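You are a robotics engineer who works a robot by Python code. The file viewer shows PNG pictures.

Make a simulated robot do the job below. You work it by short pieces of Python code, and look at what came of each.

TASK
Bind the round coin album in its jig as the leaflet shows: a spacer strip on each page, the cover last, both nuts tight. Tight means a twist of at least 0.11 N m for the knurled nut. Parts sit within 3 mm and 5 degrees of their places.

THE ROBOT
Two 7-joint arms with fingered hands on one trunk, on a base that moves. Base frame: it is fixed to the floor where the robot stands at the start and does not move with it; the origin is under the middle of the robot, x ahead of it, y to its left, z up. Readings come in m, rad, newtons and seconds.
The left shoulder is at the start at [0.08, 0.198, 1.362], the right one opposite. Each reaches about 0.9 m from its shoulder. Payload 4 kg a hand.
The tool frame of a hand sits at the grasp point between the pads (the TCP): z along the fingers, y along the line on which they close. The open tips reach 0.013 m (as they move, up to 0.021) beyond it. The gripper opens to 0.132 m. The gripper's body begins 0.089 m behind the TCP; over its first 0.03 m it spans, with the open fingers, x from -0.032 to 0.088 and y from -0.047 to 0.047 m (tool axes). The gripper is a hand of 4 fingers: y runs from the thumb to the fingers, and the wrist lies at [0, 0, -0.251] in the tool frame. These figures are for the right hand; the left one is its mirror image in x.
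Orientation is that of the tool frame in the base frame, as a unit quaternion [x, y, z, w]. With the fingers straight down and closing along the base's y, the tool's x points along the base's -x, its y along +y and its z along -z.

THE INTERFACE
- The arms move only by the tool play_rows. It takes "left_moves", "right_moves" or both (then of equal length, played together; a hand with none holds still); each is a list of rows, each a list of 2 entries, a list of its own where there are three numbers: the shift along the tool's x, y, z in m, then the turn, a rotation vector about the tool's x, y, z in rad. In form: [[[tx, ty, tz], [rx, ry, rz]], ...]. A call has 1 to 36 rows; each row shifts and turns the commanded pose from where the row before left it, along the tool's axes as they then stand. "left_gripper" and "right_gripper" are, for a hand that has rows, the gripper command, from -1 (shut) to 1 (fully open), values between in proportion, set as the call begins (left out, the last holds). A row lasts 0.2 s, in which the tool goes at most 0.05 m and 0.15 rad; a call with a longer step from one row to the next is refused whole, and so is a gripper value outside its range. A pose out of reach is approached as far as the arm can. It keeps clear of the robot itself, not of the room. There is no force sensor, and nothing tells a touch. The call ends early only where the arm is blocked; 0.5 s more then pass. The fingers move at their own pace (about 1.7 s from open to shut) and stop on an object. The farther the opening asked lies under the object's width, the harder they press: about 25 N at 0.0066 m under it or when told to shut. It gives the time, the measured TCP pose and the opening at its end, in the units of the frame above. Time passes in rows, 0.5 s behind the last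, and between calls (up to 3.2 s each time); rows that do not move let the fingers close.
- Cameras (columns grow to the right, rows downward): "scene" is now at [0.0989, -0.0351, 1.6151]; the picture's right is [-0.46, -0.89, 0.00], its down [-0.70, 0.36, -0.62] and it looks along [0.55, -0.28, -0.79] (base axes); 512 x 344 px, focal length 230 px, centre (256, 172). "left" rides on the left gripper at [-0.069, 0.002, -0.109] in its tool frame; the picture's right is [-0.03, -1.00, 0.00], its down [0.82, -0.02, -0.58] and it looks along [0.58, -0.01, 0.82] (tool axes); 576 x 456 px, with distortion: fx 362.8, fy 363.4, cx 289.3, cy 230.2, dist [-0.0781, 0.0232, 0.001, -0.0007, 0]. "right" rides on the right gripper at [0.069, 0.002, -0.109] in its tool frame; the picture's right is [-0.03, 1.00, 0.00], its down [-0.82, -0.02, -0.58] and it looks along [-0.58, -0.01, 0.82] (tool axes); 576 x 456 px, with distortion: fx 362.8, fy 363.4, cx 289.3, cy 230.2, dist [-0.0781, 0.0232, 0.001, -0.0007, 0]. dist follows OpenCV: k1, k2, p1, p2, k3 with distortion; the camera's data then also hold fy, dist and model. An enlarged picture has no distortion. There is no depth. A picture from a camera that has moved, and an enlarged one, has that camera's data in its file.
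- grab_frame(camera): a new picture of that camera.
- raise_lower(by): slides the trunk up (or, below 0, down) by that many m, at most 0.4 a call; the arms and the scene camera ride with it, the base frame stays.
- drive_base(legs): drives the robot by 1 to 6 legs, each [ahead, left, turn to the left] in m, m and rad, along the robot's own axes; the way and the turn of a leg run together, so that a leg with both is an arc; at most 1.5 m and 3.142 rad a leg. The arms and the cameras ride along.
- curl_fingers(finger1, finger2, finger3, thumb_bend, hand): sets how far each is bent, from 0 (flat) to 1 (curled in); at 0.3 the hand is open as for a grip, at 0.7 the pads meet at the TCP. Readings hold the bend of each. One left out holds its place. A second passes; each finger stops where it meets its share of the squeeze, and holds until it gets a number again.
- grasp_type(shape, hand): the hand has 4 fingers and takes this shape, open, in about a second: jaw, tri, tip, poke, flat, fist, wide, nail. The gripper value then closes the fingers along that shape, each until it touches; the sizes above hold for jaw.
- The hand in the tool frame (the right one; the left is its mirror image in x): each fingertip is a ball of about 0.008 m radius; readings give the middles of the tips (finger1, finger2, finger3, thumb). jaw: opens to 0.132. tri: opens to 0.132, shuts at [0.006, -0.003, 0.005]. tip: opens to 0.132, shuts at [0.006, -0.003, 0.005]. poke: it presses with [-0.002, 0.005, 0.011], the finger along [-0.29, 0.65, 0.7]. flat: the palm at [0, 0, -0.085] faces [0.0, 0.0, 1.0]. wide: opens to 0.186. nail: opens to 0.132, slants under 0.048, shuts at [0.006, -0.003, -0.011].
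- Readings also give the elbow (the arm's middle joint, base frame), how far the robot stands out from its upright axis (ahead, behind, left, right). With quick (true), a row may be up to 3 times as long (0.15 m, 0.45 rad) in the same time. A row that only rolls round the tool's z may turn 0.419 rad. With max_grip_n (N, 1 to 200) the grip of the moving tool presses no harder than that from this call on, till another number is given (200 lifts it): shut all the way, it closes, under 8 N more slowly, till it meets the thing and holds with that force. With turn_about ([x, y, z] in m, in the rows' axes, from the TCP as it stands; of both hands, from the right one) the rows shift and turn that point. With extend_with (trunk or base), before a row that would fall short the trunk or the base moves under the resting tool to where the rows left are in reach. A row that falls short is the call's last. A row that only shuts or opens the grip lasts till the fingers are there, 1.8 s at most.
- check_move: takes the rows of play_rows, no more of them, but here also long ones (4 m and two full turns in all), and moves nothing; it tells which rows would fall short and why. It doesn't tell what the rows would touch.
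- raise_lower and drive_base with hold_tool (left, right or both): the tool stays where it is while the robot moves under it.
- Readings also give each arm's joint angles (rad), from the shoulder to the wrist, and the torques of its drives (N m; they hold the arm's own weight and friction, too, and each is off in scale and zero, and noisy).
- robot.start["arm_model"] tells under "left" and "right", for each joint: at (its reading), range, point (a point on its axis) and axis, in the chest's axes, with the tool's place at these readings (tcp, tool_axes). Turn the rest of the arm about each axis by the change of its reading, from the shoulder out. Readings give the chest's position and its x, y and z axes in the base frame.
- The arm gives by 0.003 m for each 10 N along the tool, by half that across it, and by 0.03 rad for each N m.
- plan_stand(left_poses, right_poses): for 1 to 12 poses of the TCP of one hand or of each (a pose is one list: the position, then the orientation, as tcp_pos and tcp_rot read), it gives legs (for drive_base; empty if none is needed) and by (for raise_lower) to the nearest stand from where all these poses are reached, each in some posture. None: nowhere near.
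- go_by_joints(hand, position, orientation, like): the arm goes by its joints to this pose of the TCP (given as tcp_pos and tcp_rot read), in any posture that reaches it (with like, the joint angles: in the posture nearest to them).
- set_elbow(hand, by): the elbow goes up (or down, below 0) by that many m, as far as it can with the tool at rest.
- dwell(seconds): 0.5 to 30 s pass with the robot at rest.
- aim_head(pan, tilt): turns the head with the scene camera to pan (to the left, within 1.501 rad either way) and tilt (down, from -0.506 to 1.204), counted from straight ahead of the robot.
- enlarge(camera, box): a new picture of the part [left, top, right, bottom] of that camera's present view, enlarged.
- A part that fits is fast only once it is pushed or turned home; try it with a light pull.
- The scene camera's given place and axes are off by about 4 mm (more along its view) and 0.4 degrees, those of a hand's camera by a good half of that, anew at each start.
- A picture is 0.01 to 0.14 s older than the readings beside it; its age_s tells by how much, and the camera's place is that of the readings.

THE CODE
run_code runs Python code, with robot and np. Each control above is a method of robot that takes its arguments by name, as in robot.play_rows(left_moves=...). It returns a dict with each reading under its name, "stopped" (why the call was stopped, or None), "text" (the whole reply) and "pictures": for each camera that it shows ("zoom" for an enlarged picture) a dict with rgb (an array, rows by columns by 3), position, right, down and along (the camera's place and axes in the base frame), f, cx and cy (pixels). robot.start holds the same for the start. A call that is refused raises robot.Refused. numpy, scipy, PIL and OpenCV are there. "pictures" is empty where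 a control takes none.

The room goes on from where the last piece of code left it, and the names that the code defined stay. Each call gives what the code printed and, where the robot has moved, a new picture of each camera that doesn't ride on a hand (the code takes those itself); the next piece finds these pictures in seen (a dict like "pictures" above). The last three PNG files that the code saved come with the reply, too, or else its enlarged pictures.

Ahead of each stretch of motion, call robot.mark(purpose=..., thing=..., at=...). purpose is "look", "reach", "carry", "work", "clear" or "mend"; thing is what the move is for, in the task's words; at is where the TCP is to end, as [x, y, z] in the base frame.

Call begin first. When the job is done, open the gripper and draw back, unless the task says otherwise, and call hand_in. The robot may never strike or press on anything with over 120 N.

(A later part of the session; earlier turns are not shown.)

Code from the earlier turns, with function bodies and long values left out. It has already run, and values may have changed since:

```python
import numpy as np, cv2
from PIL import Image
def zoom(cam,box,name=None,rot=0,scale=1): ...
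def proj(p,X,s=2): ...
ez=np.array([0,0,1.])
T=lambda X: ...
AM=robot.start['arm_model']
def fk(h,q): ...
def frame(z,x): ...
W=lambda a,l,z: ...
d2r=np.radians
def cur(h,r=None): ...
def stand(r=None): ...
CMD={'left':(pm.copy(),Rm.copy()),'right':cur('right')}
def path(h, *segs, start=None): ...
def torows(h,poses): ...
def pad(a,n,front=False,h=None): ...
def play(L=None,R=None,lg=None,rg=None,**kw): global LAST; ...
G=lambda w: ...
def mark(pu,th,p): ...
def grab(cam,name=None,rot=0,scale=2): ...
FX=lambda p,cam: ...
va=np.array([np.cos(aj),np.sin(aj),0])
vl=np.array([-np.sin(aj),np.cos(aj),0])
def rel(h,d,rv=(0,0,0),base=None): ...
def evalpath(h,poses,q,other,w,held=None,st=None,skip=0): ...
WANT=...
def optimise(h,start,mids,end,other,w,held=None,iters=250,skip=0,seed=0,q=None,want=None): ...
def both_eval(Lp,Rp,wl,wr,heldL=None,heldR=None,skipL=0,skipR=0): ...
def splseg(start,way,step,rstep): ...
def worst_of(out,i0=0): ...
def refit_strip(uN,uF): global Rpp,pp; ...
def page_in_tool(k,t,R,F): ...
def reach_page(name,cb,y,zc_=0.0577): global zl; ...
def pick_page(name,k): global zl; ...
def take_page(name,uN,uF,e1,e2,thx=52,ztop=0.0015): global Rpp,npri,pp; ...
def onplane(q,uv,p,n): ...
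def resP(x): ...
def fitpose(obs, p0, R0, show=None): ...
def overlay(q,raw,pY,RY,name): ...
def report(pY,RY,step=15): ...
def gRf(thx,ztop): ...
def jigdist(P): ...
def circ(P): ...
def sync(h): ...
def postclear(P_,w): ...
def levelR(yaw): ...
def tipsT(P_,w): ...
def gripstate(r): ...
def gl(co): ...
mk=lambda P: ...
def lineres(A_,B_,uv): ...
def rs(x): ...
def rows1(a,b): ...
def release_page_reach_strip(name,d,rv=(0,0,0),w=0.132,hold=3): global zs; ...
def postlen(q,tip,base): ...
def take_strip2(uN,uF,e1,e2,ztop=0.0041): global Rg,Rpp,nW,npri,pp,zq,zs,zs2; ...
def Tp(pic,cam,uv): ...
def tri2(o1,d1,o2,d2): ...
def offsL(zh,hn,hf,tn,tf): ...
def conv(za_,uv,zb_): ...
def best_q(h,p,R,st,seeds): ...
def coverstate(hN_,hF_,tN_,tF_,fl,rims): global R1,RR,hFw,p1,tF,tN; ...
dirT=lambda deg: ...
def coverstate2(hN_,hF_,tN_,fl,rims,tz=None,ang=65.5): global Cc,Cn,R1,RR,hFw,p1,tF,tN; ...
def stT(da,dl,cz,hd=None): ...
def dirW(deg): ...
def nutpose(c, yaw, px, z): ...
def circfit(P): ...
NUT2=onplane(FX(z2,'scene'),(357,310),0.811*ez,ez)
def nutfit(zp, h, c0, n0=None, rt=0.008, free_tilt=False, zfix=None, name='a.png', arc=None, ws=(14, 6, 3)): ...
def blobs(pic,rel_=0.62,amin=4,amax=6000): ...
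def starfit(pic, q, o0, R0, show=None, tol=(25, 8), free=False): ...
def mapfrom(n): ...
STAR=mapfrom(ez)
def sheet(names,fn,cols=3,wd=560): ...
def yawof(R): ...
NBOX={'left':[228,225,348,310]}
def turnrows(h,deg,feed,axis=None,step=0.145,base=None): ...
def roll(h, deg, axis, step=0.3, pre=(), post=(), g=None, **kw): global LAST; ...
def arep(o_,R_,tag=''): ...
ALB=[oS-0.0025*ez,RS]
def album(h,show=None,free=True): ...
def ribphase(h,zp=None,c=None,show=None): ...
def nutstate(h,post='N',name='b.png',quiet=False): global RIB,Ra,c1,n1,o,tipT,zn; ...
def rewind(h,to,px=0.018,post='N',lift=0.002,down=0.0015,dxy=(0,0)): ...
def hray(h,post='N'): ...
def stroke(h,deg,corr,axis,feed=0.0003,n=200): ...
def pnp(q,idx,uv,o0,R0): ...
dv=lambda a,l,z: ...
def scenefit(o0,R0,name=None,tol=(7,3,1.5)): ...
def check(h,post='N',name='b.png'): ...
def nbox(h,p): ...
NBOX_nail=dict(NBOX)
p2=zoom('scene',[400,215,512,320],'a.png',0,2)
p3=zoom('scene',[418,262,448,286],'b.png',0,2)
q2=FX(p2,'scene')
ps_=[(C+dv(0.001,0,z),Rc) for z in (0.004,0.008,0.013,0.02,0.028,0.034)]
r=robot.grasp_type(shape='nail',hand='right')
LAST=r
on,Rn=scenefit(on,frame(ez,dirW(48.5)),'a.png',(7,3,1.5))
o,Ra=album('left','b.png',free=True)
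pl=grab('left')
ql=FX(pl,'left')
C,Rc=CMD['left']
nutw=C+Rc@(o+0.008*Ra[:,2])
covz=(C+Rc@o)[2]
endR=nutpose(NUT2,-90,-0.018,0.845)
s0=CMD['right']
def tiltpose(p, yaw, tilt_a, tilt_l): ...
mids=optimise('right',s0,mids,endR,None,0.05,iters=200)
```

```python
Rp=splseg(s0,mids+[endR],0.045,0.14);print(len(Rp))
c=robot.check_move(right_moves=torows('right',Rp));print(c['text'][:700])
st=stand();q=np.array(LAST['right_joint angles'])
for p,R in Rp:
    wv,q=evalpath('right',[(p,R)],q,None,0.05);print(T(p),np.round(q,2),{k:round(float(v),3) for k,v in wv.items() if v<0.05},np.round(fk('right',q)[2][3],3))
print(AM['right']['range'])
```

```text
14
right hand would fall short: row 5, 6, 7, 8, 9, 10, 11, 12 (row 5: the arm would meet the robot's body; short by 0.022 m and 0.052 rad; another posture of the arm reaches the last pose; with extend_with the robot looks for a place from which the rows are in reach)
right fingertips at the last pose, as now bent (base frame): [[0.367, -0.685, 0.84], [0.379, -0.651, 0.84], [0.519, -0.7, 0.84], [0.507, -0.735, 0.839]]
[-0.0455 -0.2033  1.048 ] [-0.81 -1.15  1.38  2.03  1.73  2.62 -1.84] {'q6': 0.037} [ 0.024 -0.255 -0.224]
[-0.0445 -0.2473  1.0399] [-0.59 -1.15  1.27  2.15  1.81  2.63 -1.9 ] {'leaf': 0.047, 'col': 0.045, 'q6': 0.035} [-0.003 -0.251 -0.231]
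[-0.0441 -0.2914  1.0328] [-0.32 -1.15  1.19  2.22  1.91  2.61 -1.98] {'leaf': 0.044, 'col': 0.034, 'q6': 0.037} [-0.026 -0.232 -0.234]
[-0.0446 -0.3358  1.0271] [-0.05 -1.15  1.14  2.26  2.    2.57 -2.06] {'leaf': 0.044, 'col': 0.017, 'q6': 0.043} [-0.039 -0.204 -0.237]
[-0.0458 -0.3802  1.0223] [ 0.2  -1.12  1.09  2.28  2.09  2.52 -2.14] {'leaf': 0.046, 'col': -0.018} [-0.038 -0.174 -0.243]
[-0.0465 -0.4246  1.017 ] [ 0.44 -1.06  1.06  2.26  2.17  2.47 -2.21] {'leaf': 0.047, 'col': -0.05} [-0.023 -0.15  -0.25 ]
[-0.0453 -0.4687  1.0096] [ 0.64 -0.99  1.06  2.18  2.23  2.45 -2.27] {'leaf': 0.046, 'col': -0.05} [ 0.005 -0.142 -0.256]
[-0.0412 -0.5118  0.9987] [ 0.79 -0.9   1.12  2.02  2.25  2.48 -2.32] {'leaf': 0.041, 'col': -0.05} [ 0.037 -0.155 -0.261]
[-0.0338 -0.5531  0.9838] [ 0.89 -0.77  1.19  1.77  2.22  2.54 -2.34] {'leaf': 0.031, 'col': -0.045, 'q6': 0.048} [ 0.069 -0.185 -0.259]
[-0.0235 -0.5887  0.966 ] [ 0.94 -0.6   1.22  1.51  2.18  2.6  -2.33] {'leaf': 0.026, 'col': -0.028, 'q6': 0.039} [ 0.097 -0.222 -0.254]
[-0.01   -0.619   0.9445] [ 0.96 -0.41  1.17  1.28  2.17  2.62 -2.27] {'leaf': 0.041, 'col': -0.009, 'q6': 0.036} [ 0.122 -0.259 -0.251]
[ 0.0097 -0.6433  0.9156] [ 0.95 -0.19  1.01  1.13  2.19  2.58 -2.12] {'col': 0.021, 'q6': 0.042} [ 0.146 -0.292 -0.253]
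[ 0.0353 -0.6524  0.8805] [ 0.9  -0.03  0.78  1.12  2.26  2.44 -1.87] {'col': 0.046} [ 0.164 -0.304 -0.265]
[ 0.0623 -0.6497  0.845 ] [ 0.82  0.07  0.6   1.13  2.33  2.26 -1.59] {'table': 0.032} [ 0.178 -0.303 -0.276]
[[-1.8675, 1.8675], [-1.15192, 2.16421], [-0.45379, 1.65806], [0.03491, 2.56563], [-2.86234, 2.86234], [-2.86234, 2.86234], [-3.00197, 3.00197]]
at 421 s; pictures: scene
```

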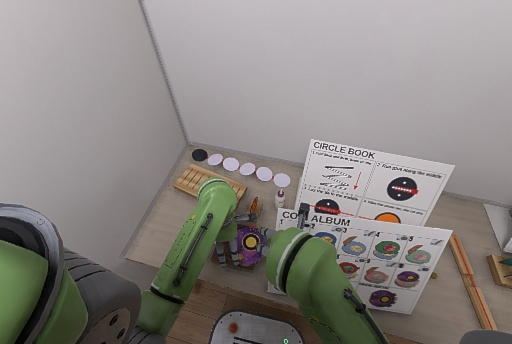

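```python
def show(h,P,w=0.05,other=None,q=None):
    q=np.array(LAST[h+'_joint angles']) if q is None else q
    for p,R in P:
        wv,q=evalpath(h,[(p,R)],q,other,w);print(T(p),np.round(q,2),{k:round(float(v),3) for k,v in wv.items() if v<0.045})
    return q
cands=[]
for A_,Z_,TA in [(0.12,1.12,25),(0.16,1.12,35),(0.08,1.12,15)]:
    m=[tiltpose(W(-0.0,-0.2,1.11),-10,TA,0),tiltpose(W(A_,-0.36,Z_),-35,TA,-10),tiltpose(W(A_,-0.56,Z_-0.01),-60,TA*0.6,-20),tiltpose(W(0.075,-0.66,0.98),-82,3,-10)]
    m=optimise('right',s0,m,endR,None,0.05,iters=260,want=dict(WANT,leaf2=0.03))
    Rp=splseg(s0,m+[endR],0.045,0.14);c=robot.check_move(right_moves=torows('right',Rp));print(len(Rp),c['text'][:200]);cands.append((m,Rp))
    if c['text'].startswith('every'):break
show('right',Rp)
```

```text
259 cost 0.022 rows 21.7 {'leaf': 0.031, 'table': 0.032, 'col': 0.009, 'q6': np.float64(0.016)}
21 every row is in reach
right fingertips at the last pose, as now bent (base frame): [[0.367, -0.686, 0.84], [0.379, -0.651, 0.84], [0.519, -0.7, 0.84], [0.507, -0.735, 0.839]]
[-0.0425 -0.1734  1.0656] [-0.85 -1.14  1.45  1.99  1.8   2.57 -1.78] {'q6': 0.043}
[-0.0362 -0.1879  1.0743] [-0.7  -1.11  1.38  2.09  1.91  2.58 -1.78] {'q6': 0.043}
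[-0.0242 -0.2064  1.0837] [-0.5  -1.08  1.35  2.15  2.03  2.59 -1.8 ] {'col': 0.043, 'q6': 0.04}
[ 0.0024 -0.2347  1.0947] [-0.28 -1.06  1.41  2.09  2.1   2.62 -1.87] {'leaf': 0.044, 'col': 0.032, 'q6': 0.035}
[ 0.0332 -0.2636  1.103 ] [-0.17 -1.03  1.52  1.94  2.07  2.63 -1.92] {'leaf': 0.036, 'col': 0.025, 'q6': 0.034}
[ 0.0636 -0.2932  1.1099] [-0.11 -0.98  1.63  1.77  2.02  2.62 -1.96] {'leaf': 0.035, 'col': 0.021, 'q6': 0.036}
[ 0.0923 -0.3247  1.116 ] [-0.07 -0.84  1.66  1.61  1.89  2.67 -2.06] {'leaf': 0.032, 'col': 0.017, 'q6': 0.028}
[ 0.1177 -0.3589  1.1219] [-0.02 -0.68  1.64  1.47  1.74  2.74 -2.19] {'leaf': 0.042, 'col': 0.014, 'q6': 0.018}
[ 0.138  -0.3964  1.1273] [ 0.03 -0.56  1.66  1.3   1.69  2.71 -2.24] {'col': 0.009, 'q6': 0.023}
[ 0.153  -0.4365  1.1311] [ 0.1  -0.43  1.64  1.17  1.65  2.68 -2.29] {'col': 0.006, 'q6': 0.026}
[ 0.1625 -0.4784  1.1316] [ 0.18 -0.32  1.61  1.05  1.65  2.65 -2.31] {'col': 0.01, 'q6': 0.032}
[ 0.1661 -0.5209  1.1267] [ 0.27 -0.21  1.55  0.97  1.67  2.61 -2.33] {'col': 0.02, 'q6': 0.037}
[ 0.1633 -0.5619  1.1144] [ 0.38 -0.12  1.48  0.93  1.74  2.59 -2.32] {'col': 0.031, 'q6': 0.04}
[ 0.1546 -0.5983  1.0937] [ 0.5  -0.06  1.38  0.94  1.85  2.59 -2.29] {'col': 0.041, 'q6': 0.041}
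[ 0.1429 -0.6268  1.0685] [ 0.62 -0.01  1.27  0.96  1.97  2.58 -2.24] {'q6': 0.043}
[ 0.1298 -0.6483  1.04  ] [ 0.72  0.03  1.16  0.99  2.1   2.56 -2.18] {}
[ 0.1149 -0.6644  1.0055] [ 0.8   0.06  1.04  1.02  2.21  2.52 -2.09] {}
[ 0.0998 -0.6714  0.966 ] [ 0.84  0.06  0.93  1.05  2.29  2.45 -1.98] {}
[ 0.0862 -0.669   0.9253] [ 0.85  0.06  0.83  1.07  2.31  2.38 -1.85] {}
[ 0.0739 -0.6607  0.8849] [ 0.83  0.05  0.75  1.08  2.32  2.31 -1.72] {}
[ 0.0623 -0.6497  0.845 ] [ 0.82  0.05  0.66  1.07  2.34  2.24 -1.57] {'table': 0.032}
at 421 s; pictures: scene
```

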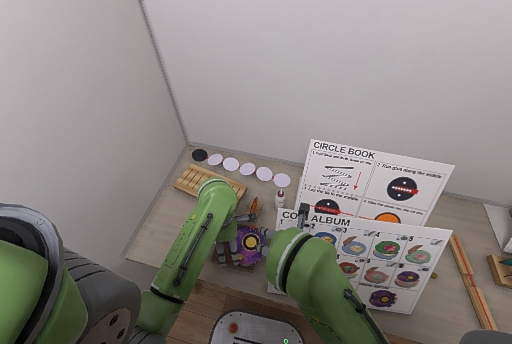

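```python
RWAY=m;C,Rc=CMD['left'];c0=C+0.018*Rc[:,0];y0=yawof(Rc);Y1=6
way=[nutpose(c0*(1-s)+nutw*s,y0+(Y1-y0)*sy,0.018,z) for s,sy,z in [(0.15,0.3,C[2]),(0.5,0.62,C[2]-0.004),(0.9,0.9,C[2]-0.012),(1,1,covz+0.022)]]
Lp=path('left',(way,0.02,0.125),([nutpose(nutw,Y1,0.018,covz+0.0025)],0.006,0.1));print(len(Lp),len(Rp))
n=max(len(Lp),len(Rp));Lp=pad(Lp,n,True,'left');Rp2=pad(Rp,n)
out=both_eval(Lp,Rp2,0.09,0.09,skipL=99);worst_of(out[:6])
out=both_eval(Lp,Rp2,0.04,0.04,skipL=99);worst_of(out,5)
assert min(o_[0].get('arms',1) for o_ in out)>0.02 and min(o_[0]['leaf'] for o_ in out)>0.015
mark('reach','knurled nuts',Rp2[-1][0]);r=play(L=Lp,R=Rp2,lg=G(0.027),rg=G(0.027),max_grip_n=200)
NBOX['left']=NBOX_nail['left']
check('left');grab('left','a.png',0,2);grab('right','c.png',0,2);
```

```text
19 21
{'Ljig': 0.028, 'Lcol': 0.026, 'Rleaf': 0.034, 'Rcol': 0.021, 'Rq6': 0.034}
{'Lleaf': 0.036, 'Ltable': 0.04, 'Ljig': 0.014, 'Lcol': 0.029, 'Rleaf': 0.032, 'Rtable': 0.032, 'Rcol': 0.006, 'Rq6': 0.018}
left T [-0.0664 -0.0273  0.8512] err mm [ 0.4  0.  -1.3] deg [-0.1   0.13 -0.33] w 0.0259 q [-0.435, -0.953, 1.087, 1.644, 0.794, -2.222, -0.293]
right T [ 0.0634 -0.6508  0.8451] err mm [ 0.7 -1.4  0.1] deg [-0.03 -0.16 -0.12] w 0.0266 q [0.824, 0.016, 0.726, 1.042, 2.346, 2.232, -1.573]
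t 426.4 chest [0.2209, -0.0794, 1.3355]
stars 13 rms 0.32 corr mm [-0.8 -0.8  0.7] deg [ 0.32  0.73 -0.14]
 near post base [-0.0494 -0.0248  0.8483] centre [-0.0047 -0.0344  0.8478] yaw 49.05 n (a,l) deg [0.67 0.27]
stars 13 rms 0.32 corr mm [-0. -0. -0.] deg [-0.01  0.   -0.01]
 near post base [-0.0494 -0.0248  0.8483] centre [-0.0048 -0.0344  0.8479] yaw 49.04 n (a,l) deg [0.67 0.28]
top [18.29 -0.79 -9.39] r 8.0 tilt deg [0. 0.] inl 1.0
nut top in album mm [ 0.72 -0.66 12.25] post in tool [17.18 -0.76  2.84] ribs tool (7.2, 0.063) ribs album 5.6 tq7 0.2
height by ray 13.36 miss [ 0.    0.02 -0.  ]
tips [[-0.0181, 0.0213, -0.0107], [0.0175, 0.0215, -0.0104], [0.0187, -0.0211, -0.0118], [-0.0182, -0.0213, -0.0107]] tq [-0.3, 0.19, 6.62, 6.91, -0.13, 0.02, 0.2]
at 426 s; pictures: scene, b.png, a.png, c.png
```

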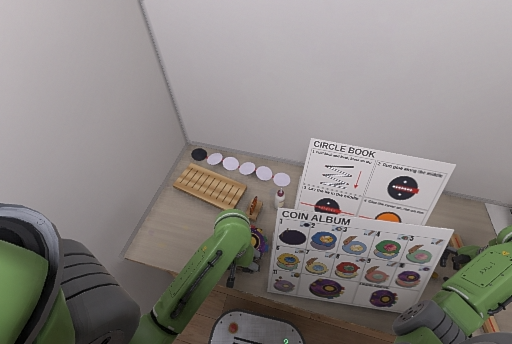

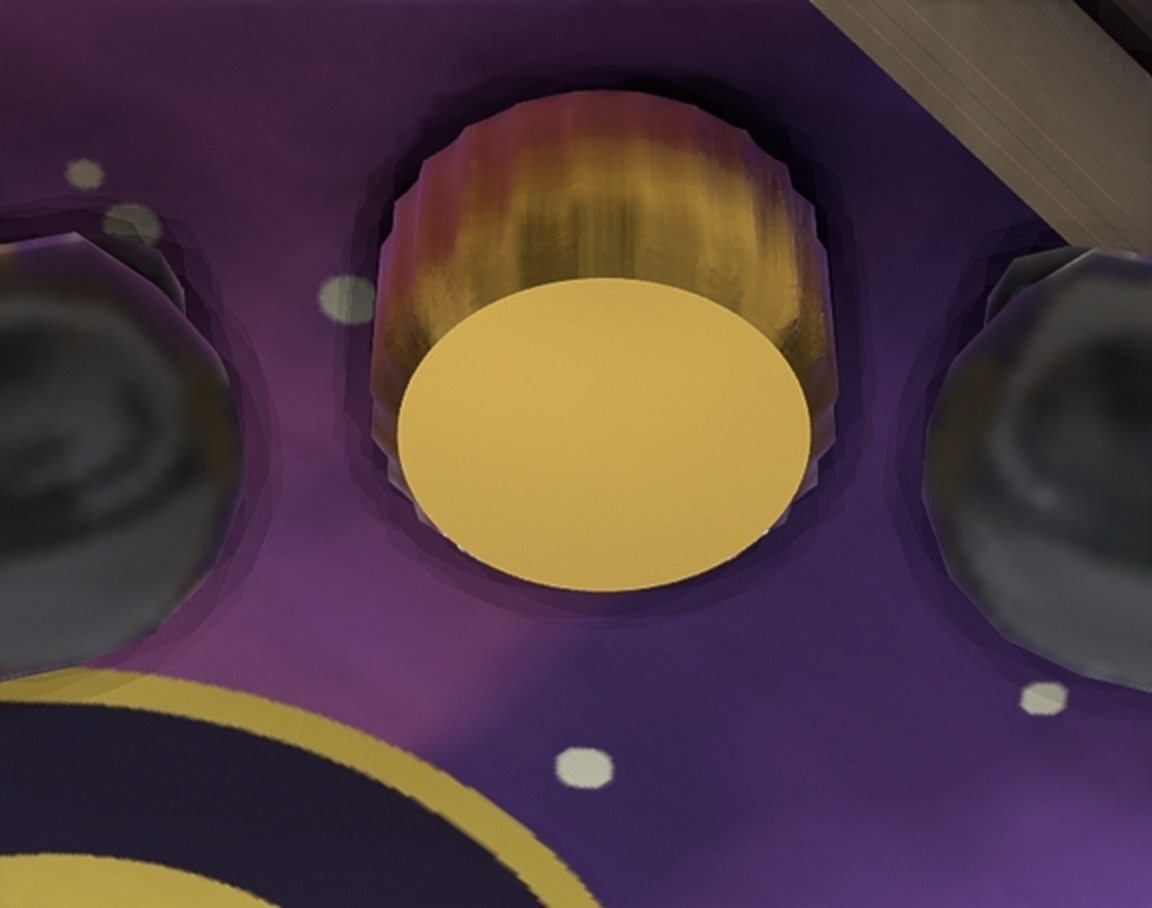

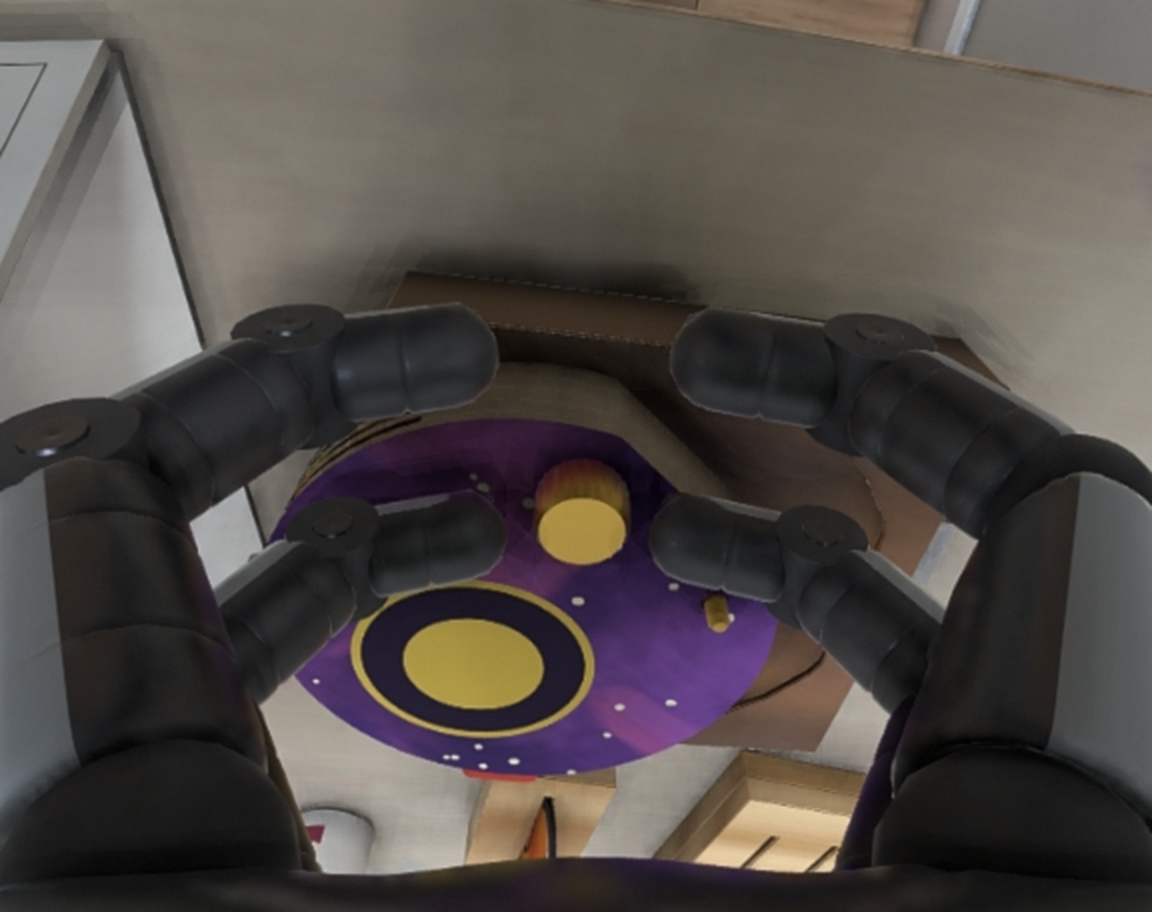

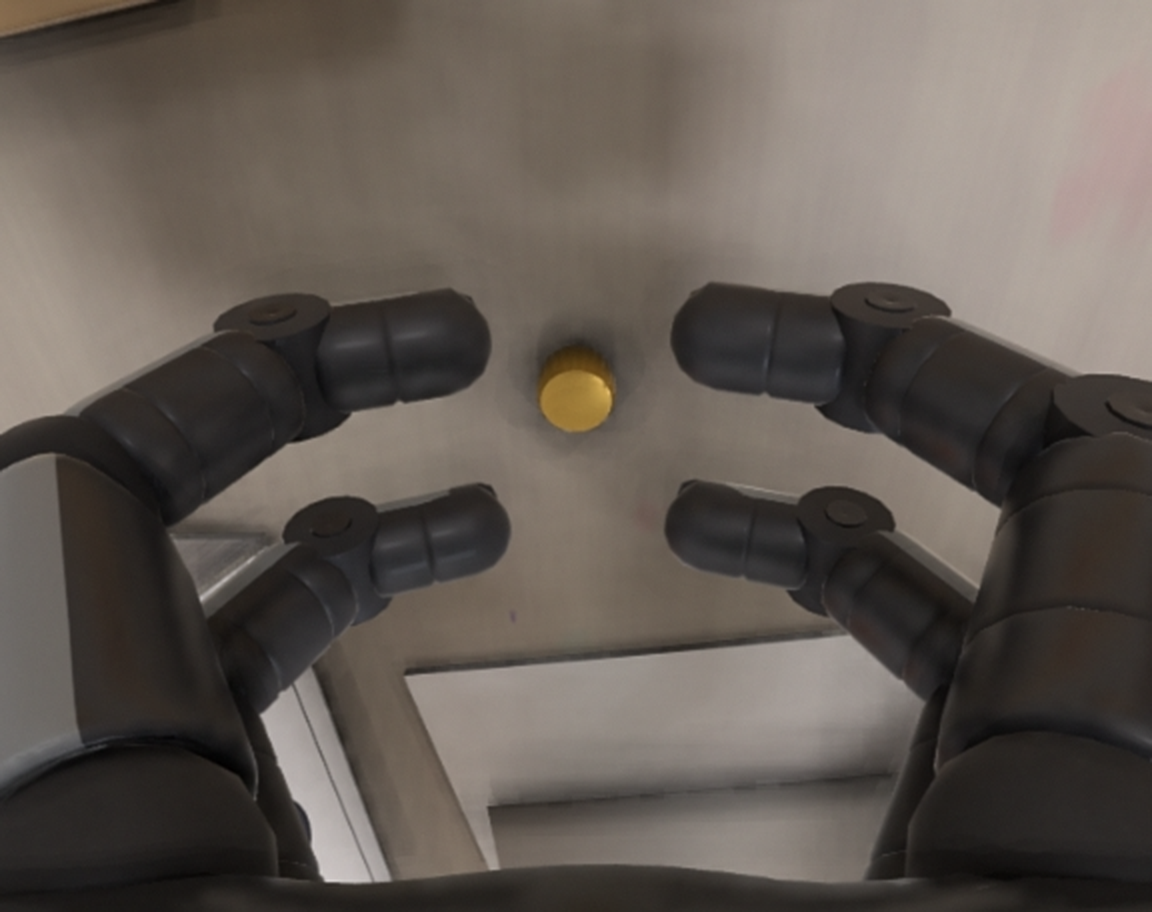

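```python
zr=zoom('right',[248,165,328,225]);t,R=cur('right')
cR,_=nutfit(zr,'right',np.array([-0.018,0,0.034]),n0=-ez,ws=(60,20,8,3),name='a.png');print(T(t+R@cR))
```

```text
top [-18.7   -1.91  32.9 ] r 8.0 tilt deg [-0. -0.] inl 0.88
[ 0.0654 -0.6321  0.8122]
at 426 s; pictures: a.png
```

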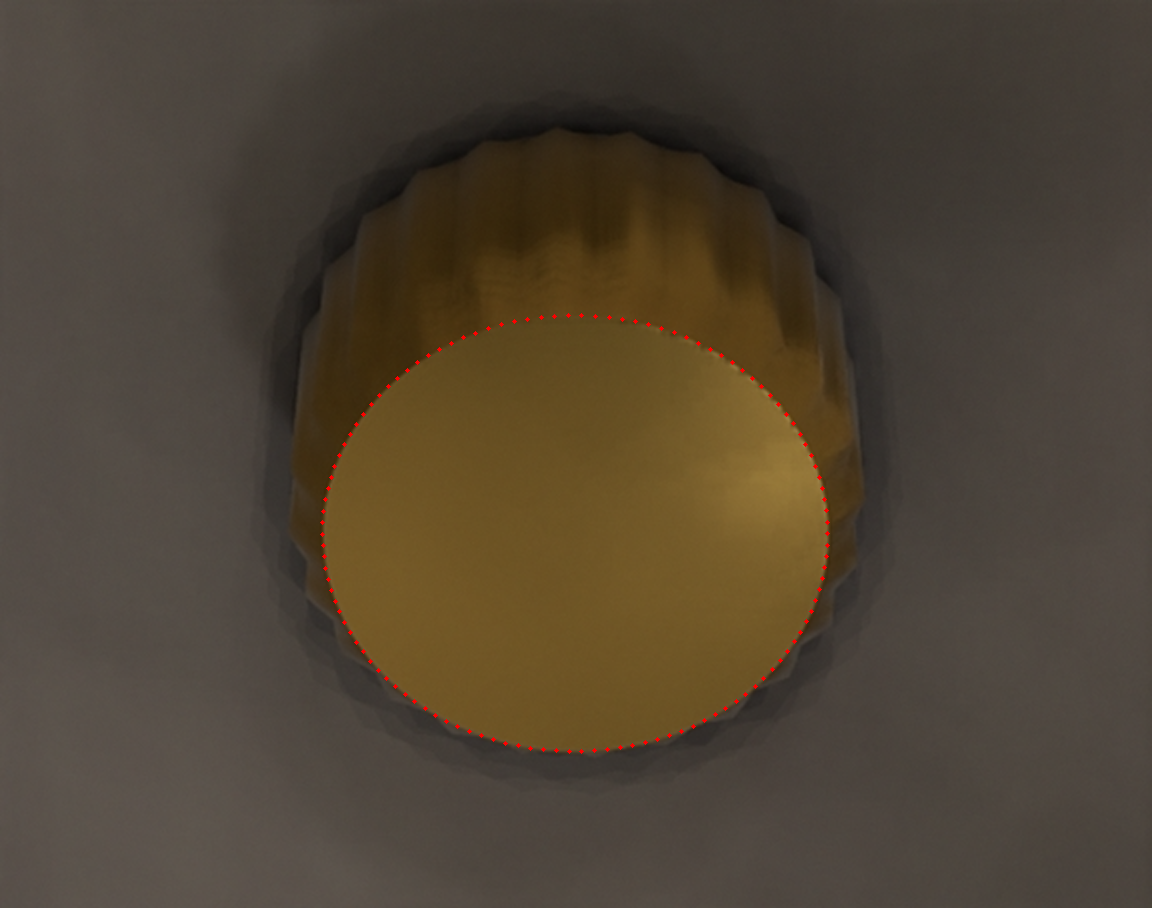

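```python
d=np.array([cR[0]+0.018,cR[1],cR[2]+0.009])
Rp=[rel('right',d*[min(1,s*1.5),min(1,s*1.5),s]) for s in (0.3,0.6,0.82,0.95,1)]
Lp=[rel('left',np.array([-0.0002,-0.0007,0.0036])*s) for s in (0.3,0.6,0.85,1,1)]
mark('reach','knurled nuts',Rp[-1][0]);r=play(L=Lp,R=Rp)
check('left')
NBOX['right']=nbox('right',[-0.018,0,-0.007]);print(NBOX)
zr=zoom('right',NBOX['right']);t,R=cur('right')
cR,_=nutfit(zr,'right',np.array([-0.018,0,-0.009]),n0=-ez,ws=(40,15,6,3),name='a.png');print(T(t+R@cR),r['right_fingertips'],r['right_joint torques'])
```

```text
left T [-0.0653 -0.0254  0.848 ] err mm [ 2.1  0.7 -0.9] deg [-0.13 -0.1  -0.21] w 0.0259 q [-0.429, -0.948, 1.072, 1.628, 0.768, -2.182, -0.321]
right T [ 0.0647 -0.6491  0.804 ] err mm [ 0.4 -0.2  0.9] deg [-0.03 -0.16 -0.12] w 0.0266 q [0.819, 0.061, 0.609, 0.991, 2.459, 2.04, -1.456]
t 427.9 chest [0.2206, -0.0798, 1.3396]
stars 13 rms 0.39 corr mm [ 1.2 -0.3 -1. ] deg [ 0.07 -0.27  0.22]
 near post base [-0.0483 -0.0245  0.8493] centre [-0.0036 -0.0339  0.8489] yaw 49.26 n (a,l) deg [0.54 0.02]
stars 13 rms 0.36 corr mm [-0.  0. -0.] deg [0.01 0.01 0.01]
 near post base [-0.0483 -0.0245  0.8493] centre [-0.0036 -0.0339  0.8489] yaw 49.27 n (a,l) deg [0.55 0.02]
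top [ 18.52   0.64 -13.07] r 8.0 tilt deg [-0.  0.] inl 1.0
nut top in album mm [ 1.14 -0.81 11.81] post in tool [17.    0.8  -1.27] ribs tool (7.2, 0.056) ribs album 5.7 tq7 0.26
height by ray 13.32 miss [-0.   -0.17 -0.  ]
tips [[-0.0181, 0.0213, -0.0107], [0.0175, 0.0215, -0.0104], [0.0187, -0.0211, -0.0118], [-0.0182, -0.0213, -0.0107]] tq [-0.47, 0.31, 6.49, 6.54, -0.04, -0.05, 0.26]
{'left': [228, 225, 348, 310], 'right': [238, 213, 348, 297]}
top [-18.26   0.43  -9.08] r 8.0 tilt deg [-0.  0.] inl 0.95
[ 0.0643 -0.6308  0.8131] [[0.0181, 0.0218, -0.0105], [-0.0177, 0.0223, -0.0102], [-0.0185, -0.0213, -0.011], [0.0175, -0.0219, -0.0107]] [0.54, 8.2, 13.14, 8.94, 0.02, -0.03, -0.02]
at 428 s; pictures: scene, b.png, a.png
```

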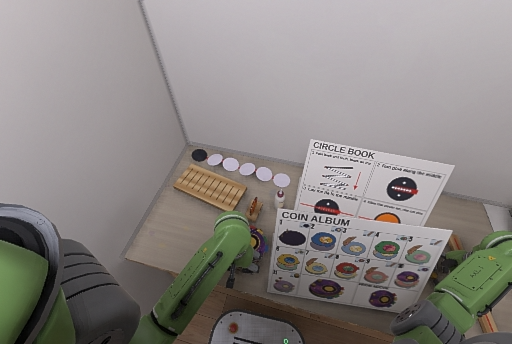

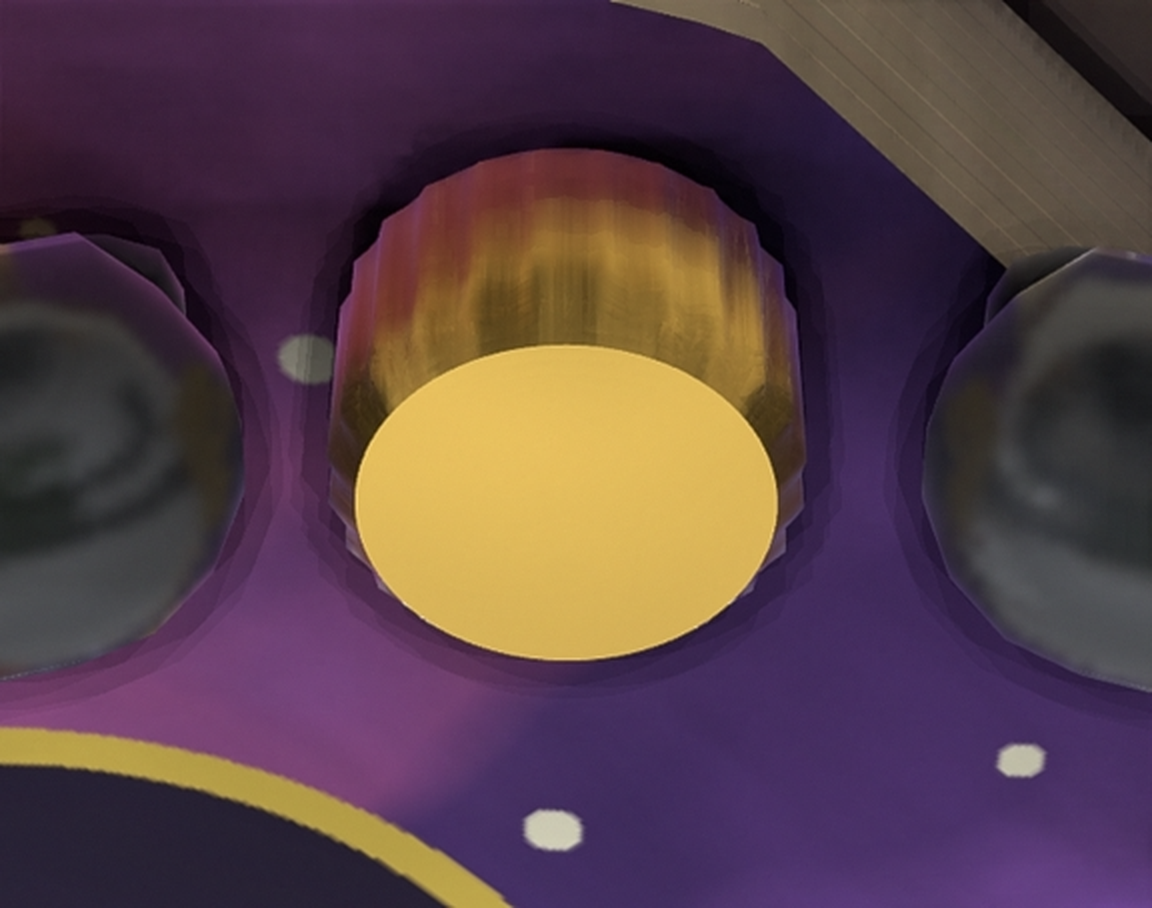

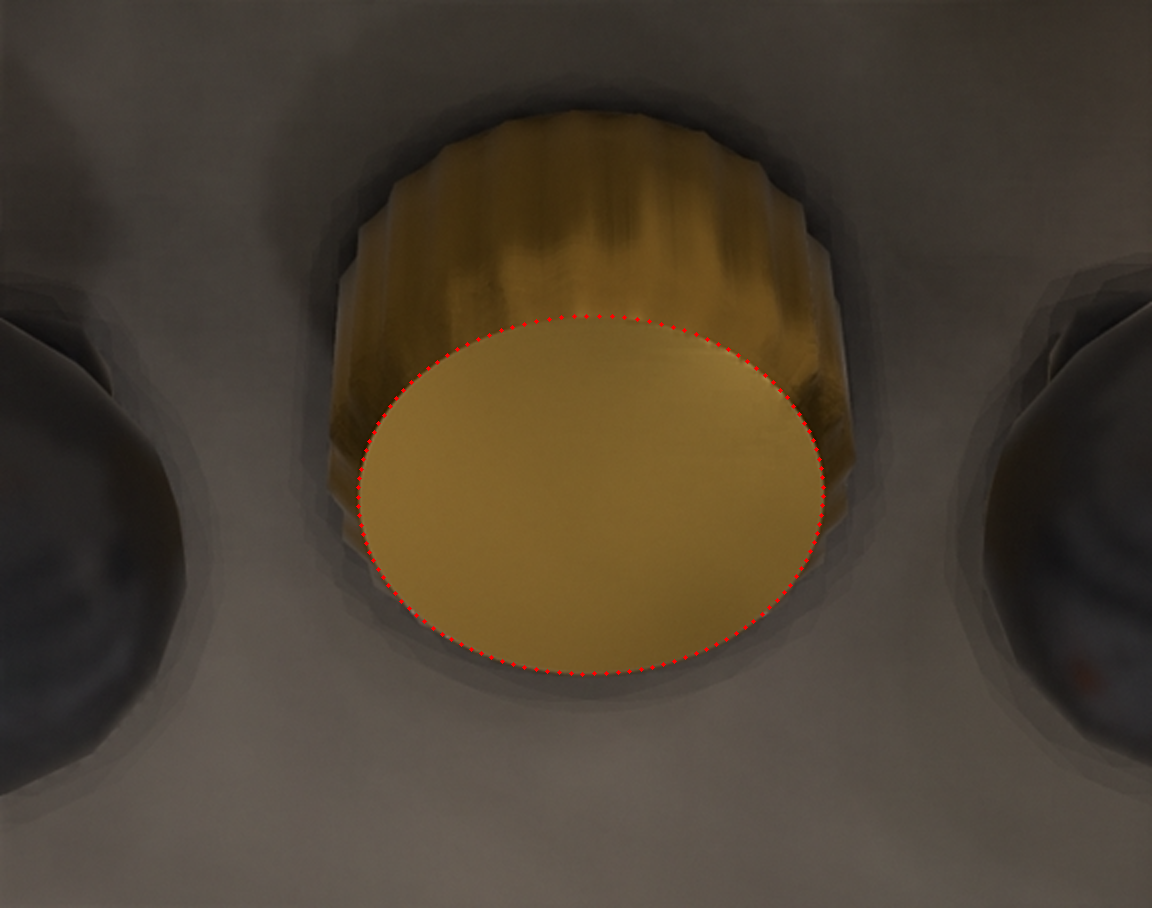

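```python
d=np.array([cR[0]+0.018,cR[1],0.0042])
Rp=pad([rel('right',d*s) for s in (0.6,1)],5)
mark('reach','knurled nuts',Rp[-1][0]);r=play(L=[CMD['left']]*5,R=Rp,lg=-1,max_grip_n=5)
check('left')
zr=zoom('right',NBOX['right']);t,R=cur('right')
cR,_=nutfit(zr,'right',np.array([-0.018,0,-0.013]),n0=-ez,ws=(40,15,6,3),name='a.png');print(T(t+R@cR),r['right_fingertips'],r['right_joint torques'])
```

```text
left T [-0.0654 -0.0254  0.848 ] err mm [ 2.   0.7 -0.9] deg [-0.11  0.01 -0.21] w 0.0039 q [-0.429, -0.948, 1.072, 1.628, 0.768, -2.182, -0.321]
right T [ 0.0631 -0.6477  0.7983] err mm [-0.2  1.2 -0.6] deg [-0.03 -0.16 -0.12] w 0.0266 q [0.819, 0.059, 0.599, 0.991, 2.468, 2.023, -1.447]
t 429.4 chest [0.2206, -0.0798, 1.3396]
stars 12 rms 0.37 corr mm [0.1 0.  0.1] deg [-0.04  0.11 -0.01]
 near post base [-0.0482 -0.0245  0.8492] centre [-0.0035 -0.0339  0.8488] yaw 49.27 n (a,l) deg [0.59 0.13]
stars 12 rms 0.39 corr mm [ 0. -0.  0.] deg [-0.01  0.   -0.02]
 near post base [-0.0482 -0.0245  0.8492] centre [-0.0035 -0.0339  0.8488] yaw 49.25 n (a,l) deg [0.58 0.14]
top [ 18.6    0.75 -13.18] r 8.0 tilt deg [0. 0.] inl 1.0
nut top in album mm [ 0.96 -0.87 12.01] post in tool [17.18  0.77 -1.18] ribs tool (7.1, 0.06) ribs album 5.6 tq7 0.22
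height by ray 13.41 miss [-0.   -0.01 -0.  ]
tips [[-0.0181, 0.006, -0.0105], [0.0177, 0.0174, -0.0108], [0.0178, -0.0156, -0.0107], [-0.0184, -0.0067, -0.0102]] tq [-0.56, 0.4, 6.64, 6.71, 0.0, -0.07, 0.22]
top [-17.13  -0.88 -13.94] r 8.0 tilt deg [-0.  0.] inl 0.93
[ 0.064  -0.6306  0.8122] [[0.0181, 0.0218, -0.0105], [-0.0177, 0.0223, -0.0102], [-0.0185, -0.0213, -0.011], [0.0175, -0.0219, -0.0107]] [-0.08, 8.63, 13.14, 8.73, -0.06, 0.03, -0.05]
at 429 s; pictures: scene, b.png, a.png
```

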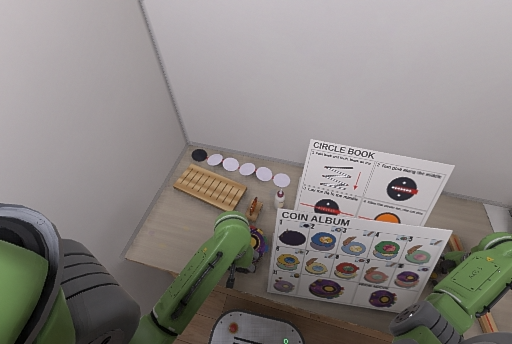

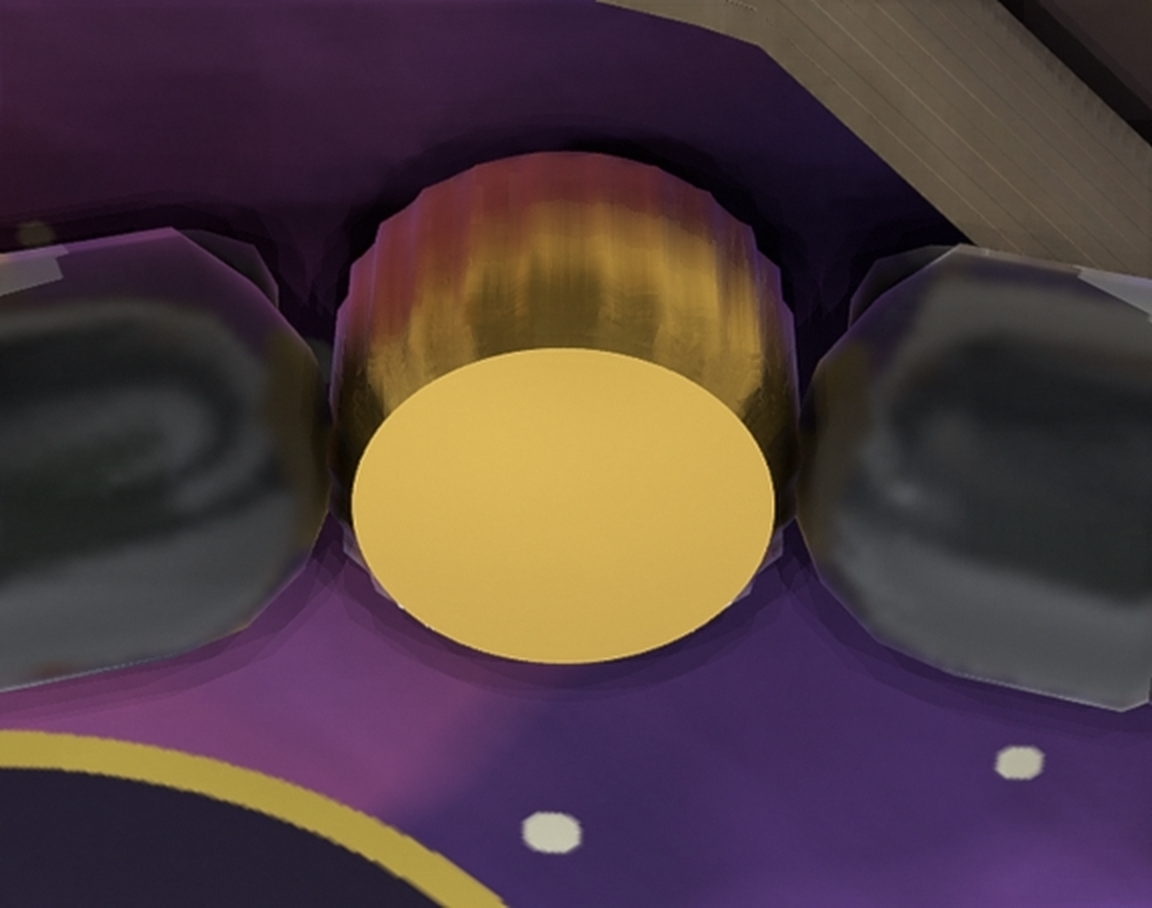

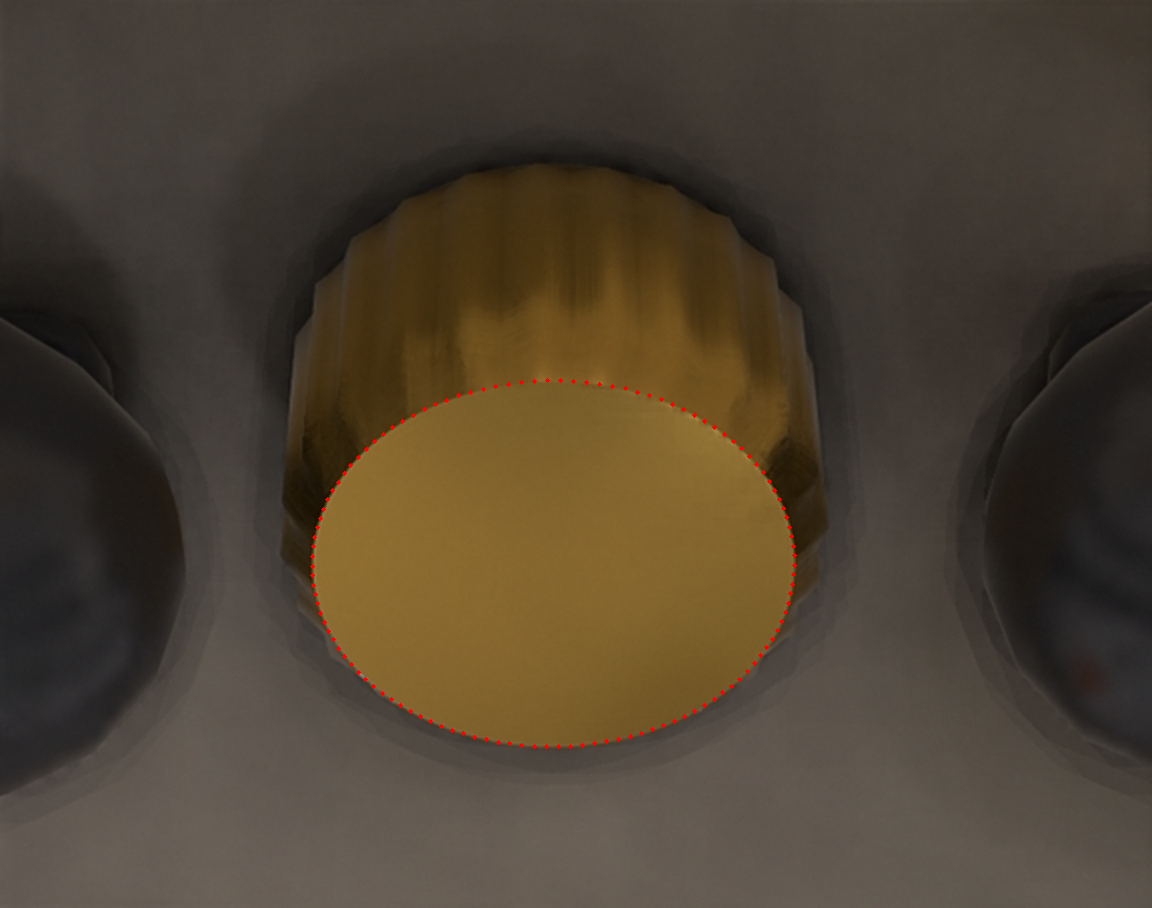

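```python
zoom('scene',[268,274,304,298],'a.png',0,2);zoom('scene',[304,274,350,304],'c.png',0,2)
check('left');
```

```text
stars 12 rms 0.4 corr mm [-0.  0. -0.] deg [-0.01  0.   -0.  ]
 near post base [-0.0482 -0.0245  0.8492] centre [-0.0035 -0.0339  0.8488] yaw 49.24 n (a,l) deg [0.58 0.15]
stars 12 rms 0.33 corr mm [0.1 0.  0. ] deg [-0.01  0.01 -0.  ]
 near post base [-0.0481 -0.0245  0.8492] centre [-0.0035 -0.0339  0.8487] yaw 49.24 n (a,l) deg [0.58 0.15]
top [ 18.58   0.75 -13.19] r 8.0 tilt deg [0. 0.] inl 1.0
nut top in album mm [ 0.91 -0.82 12.05] post in tool [17.24  0.78 -1.15] ribs tool (7.2, 0.058) ribs album 5.7 tq7 0.22
height by ray 13.38 miss [-0.   -0.01 -0.  ]
tips [[-0.0181, 0.006, -0.0105], [0.0177, 0.0174, -0.0108], [0.0178, -0.0156, -0.0107], [-0.0184, -0.0067, -0.0102]] tq [-0.56, 0.4, 6.64, 6.71, 0.0, -0.07, 0.22]
at 429 s; pictures: a.png, c.png, b.png
```

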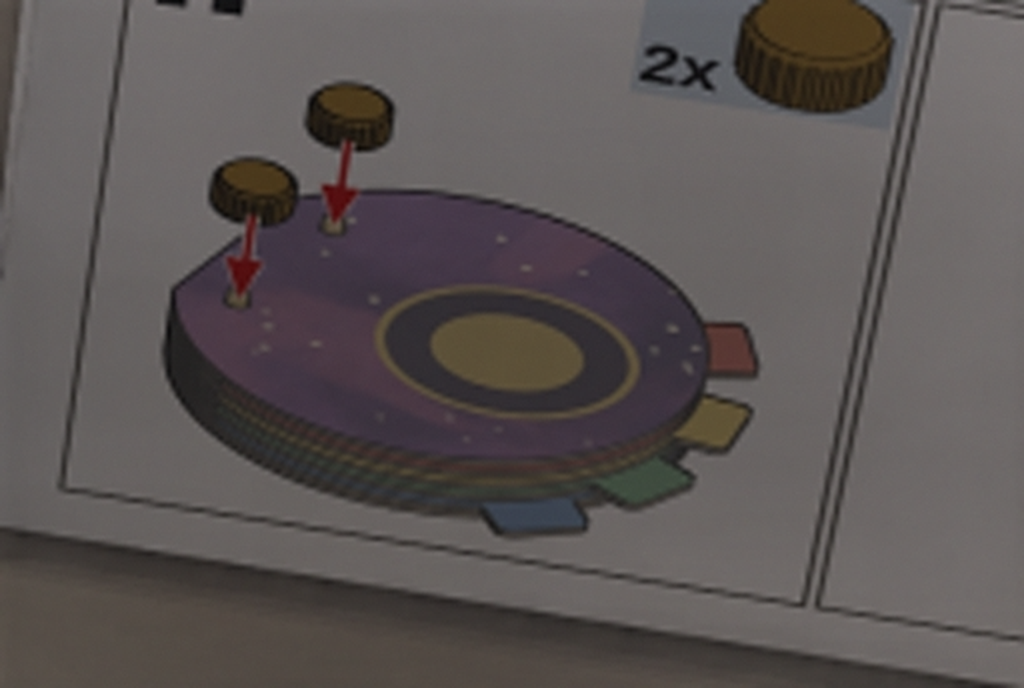

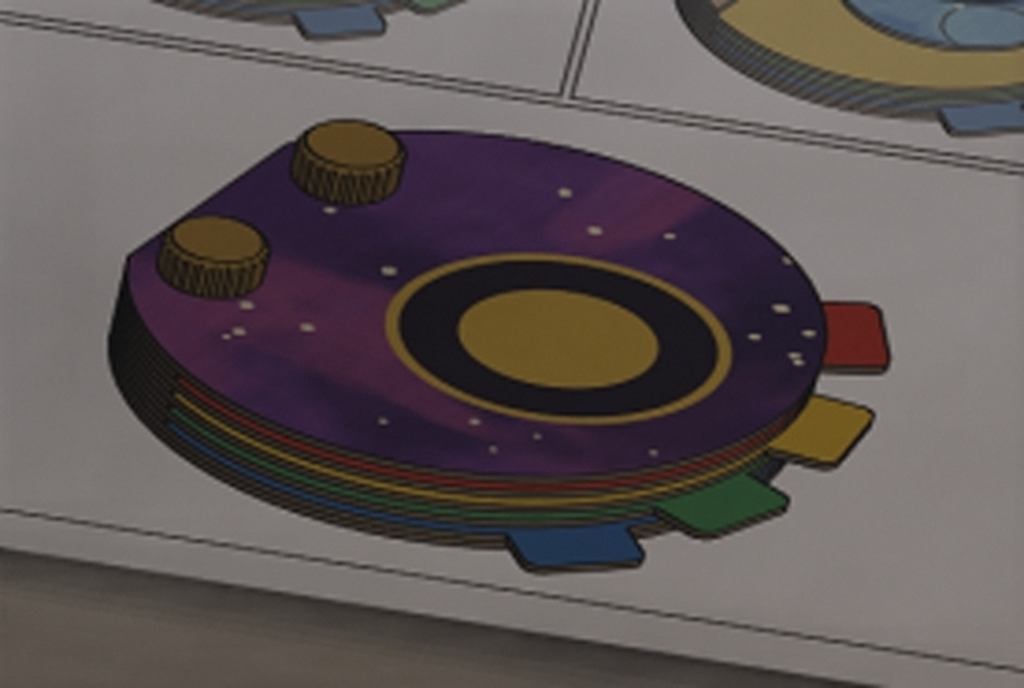

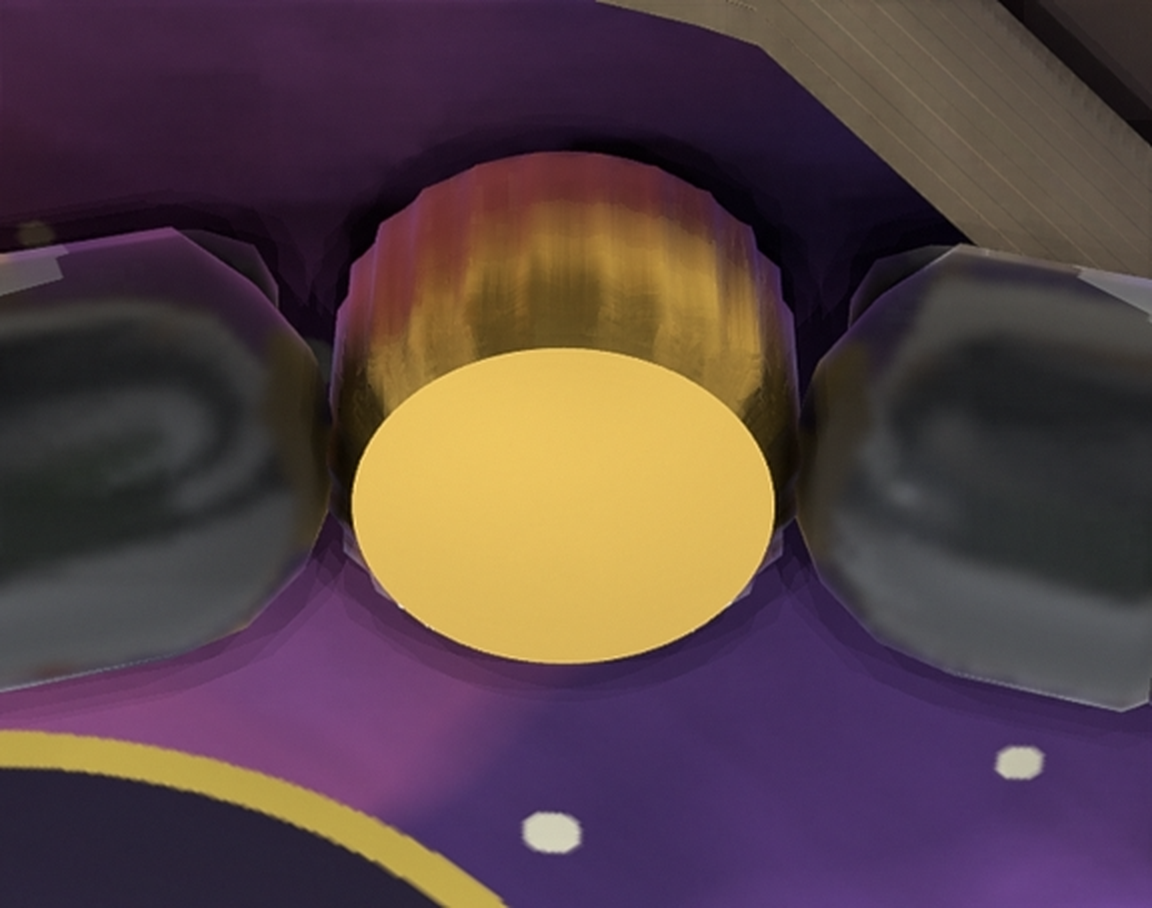

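```python
pz=zoom('scene',[304,274,350,304])
pts={1:(330,209),5:(389,270),6:(594,231),2:(564,192),10:(669,236),11:(786,261),12:(781,308),14:(755,337),15:(809,333),4:(246,304),7:(239,331),8:(227,337),9:(307,327),13:(383,421),16:(474,422),18:(493,449),19:(537,436),20:(653,452)}
Hh,_=cv2.findHomography(STAR[list(pts),:2]*1e3,np.array(list(pts.values()),float),0)
f=lambda P:cv2.perspectiveTransform(np.array(P,float)[None],Hh)[0]
print(np.round(f(STAR[list(pts),:2]*1e3)-np.array(list(pts.values())),1).T)
im=cv2.resize(np.asarray(pz['rgb']).astype(np.uint8),None,fx=8,fy=8,interpolation=cv2.INTER_CUBIC)
A=np.linspace(0,2*np.pi,48)
for c in ([0,0],[44,0]):
    for u in f(np.vstack([np.c_[np.cos(A),np.sin(A)]*9+c,[c]])):cv2.circle(im,(int(u[0]*4+1.5),int(u[1]*4+1.5)),2,(0,255,0),-1)
Image.fromarray(im[400:1400,550:1750]).save('a.png');print(f([[0,0],[44,0]]))
```

```text
[[-0.3 -0.2 -0.   0.1  0.3  1.4 -0.5 -0.9 -0.8  0.7 -0.2 -0.5  0.  -0.1  0.5  0.2  0.   0.4]
 [ 0.8  0.2 -0.7  0.5  0.  -0.5  0.1 -0.3  0.1  0.6 -0.3 -0.8 -0.1 -0.4 -0.5  0.7 -0.3  1. ]]
[[209.0757 274.4474]
 [346.4528 181.6132]]
at 429 s; pictures: a.png
```

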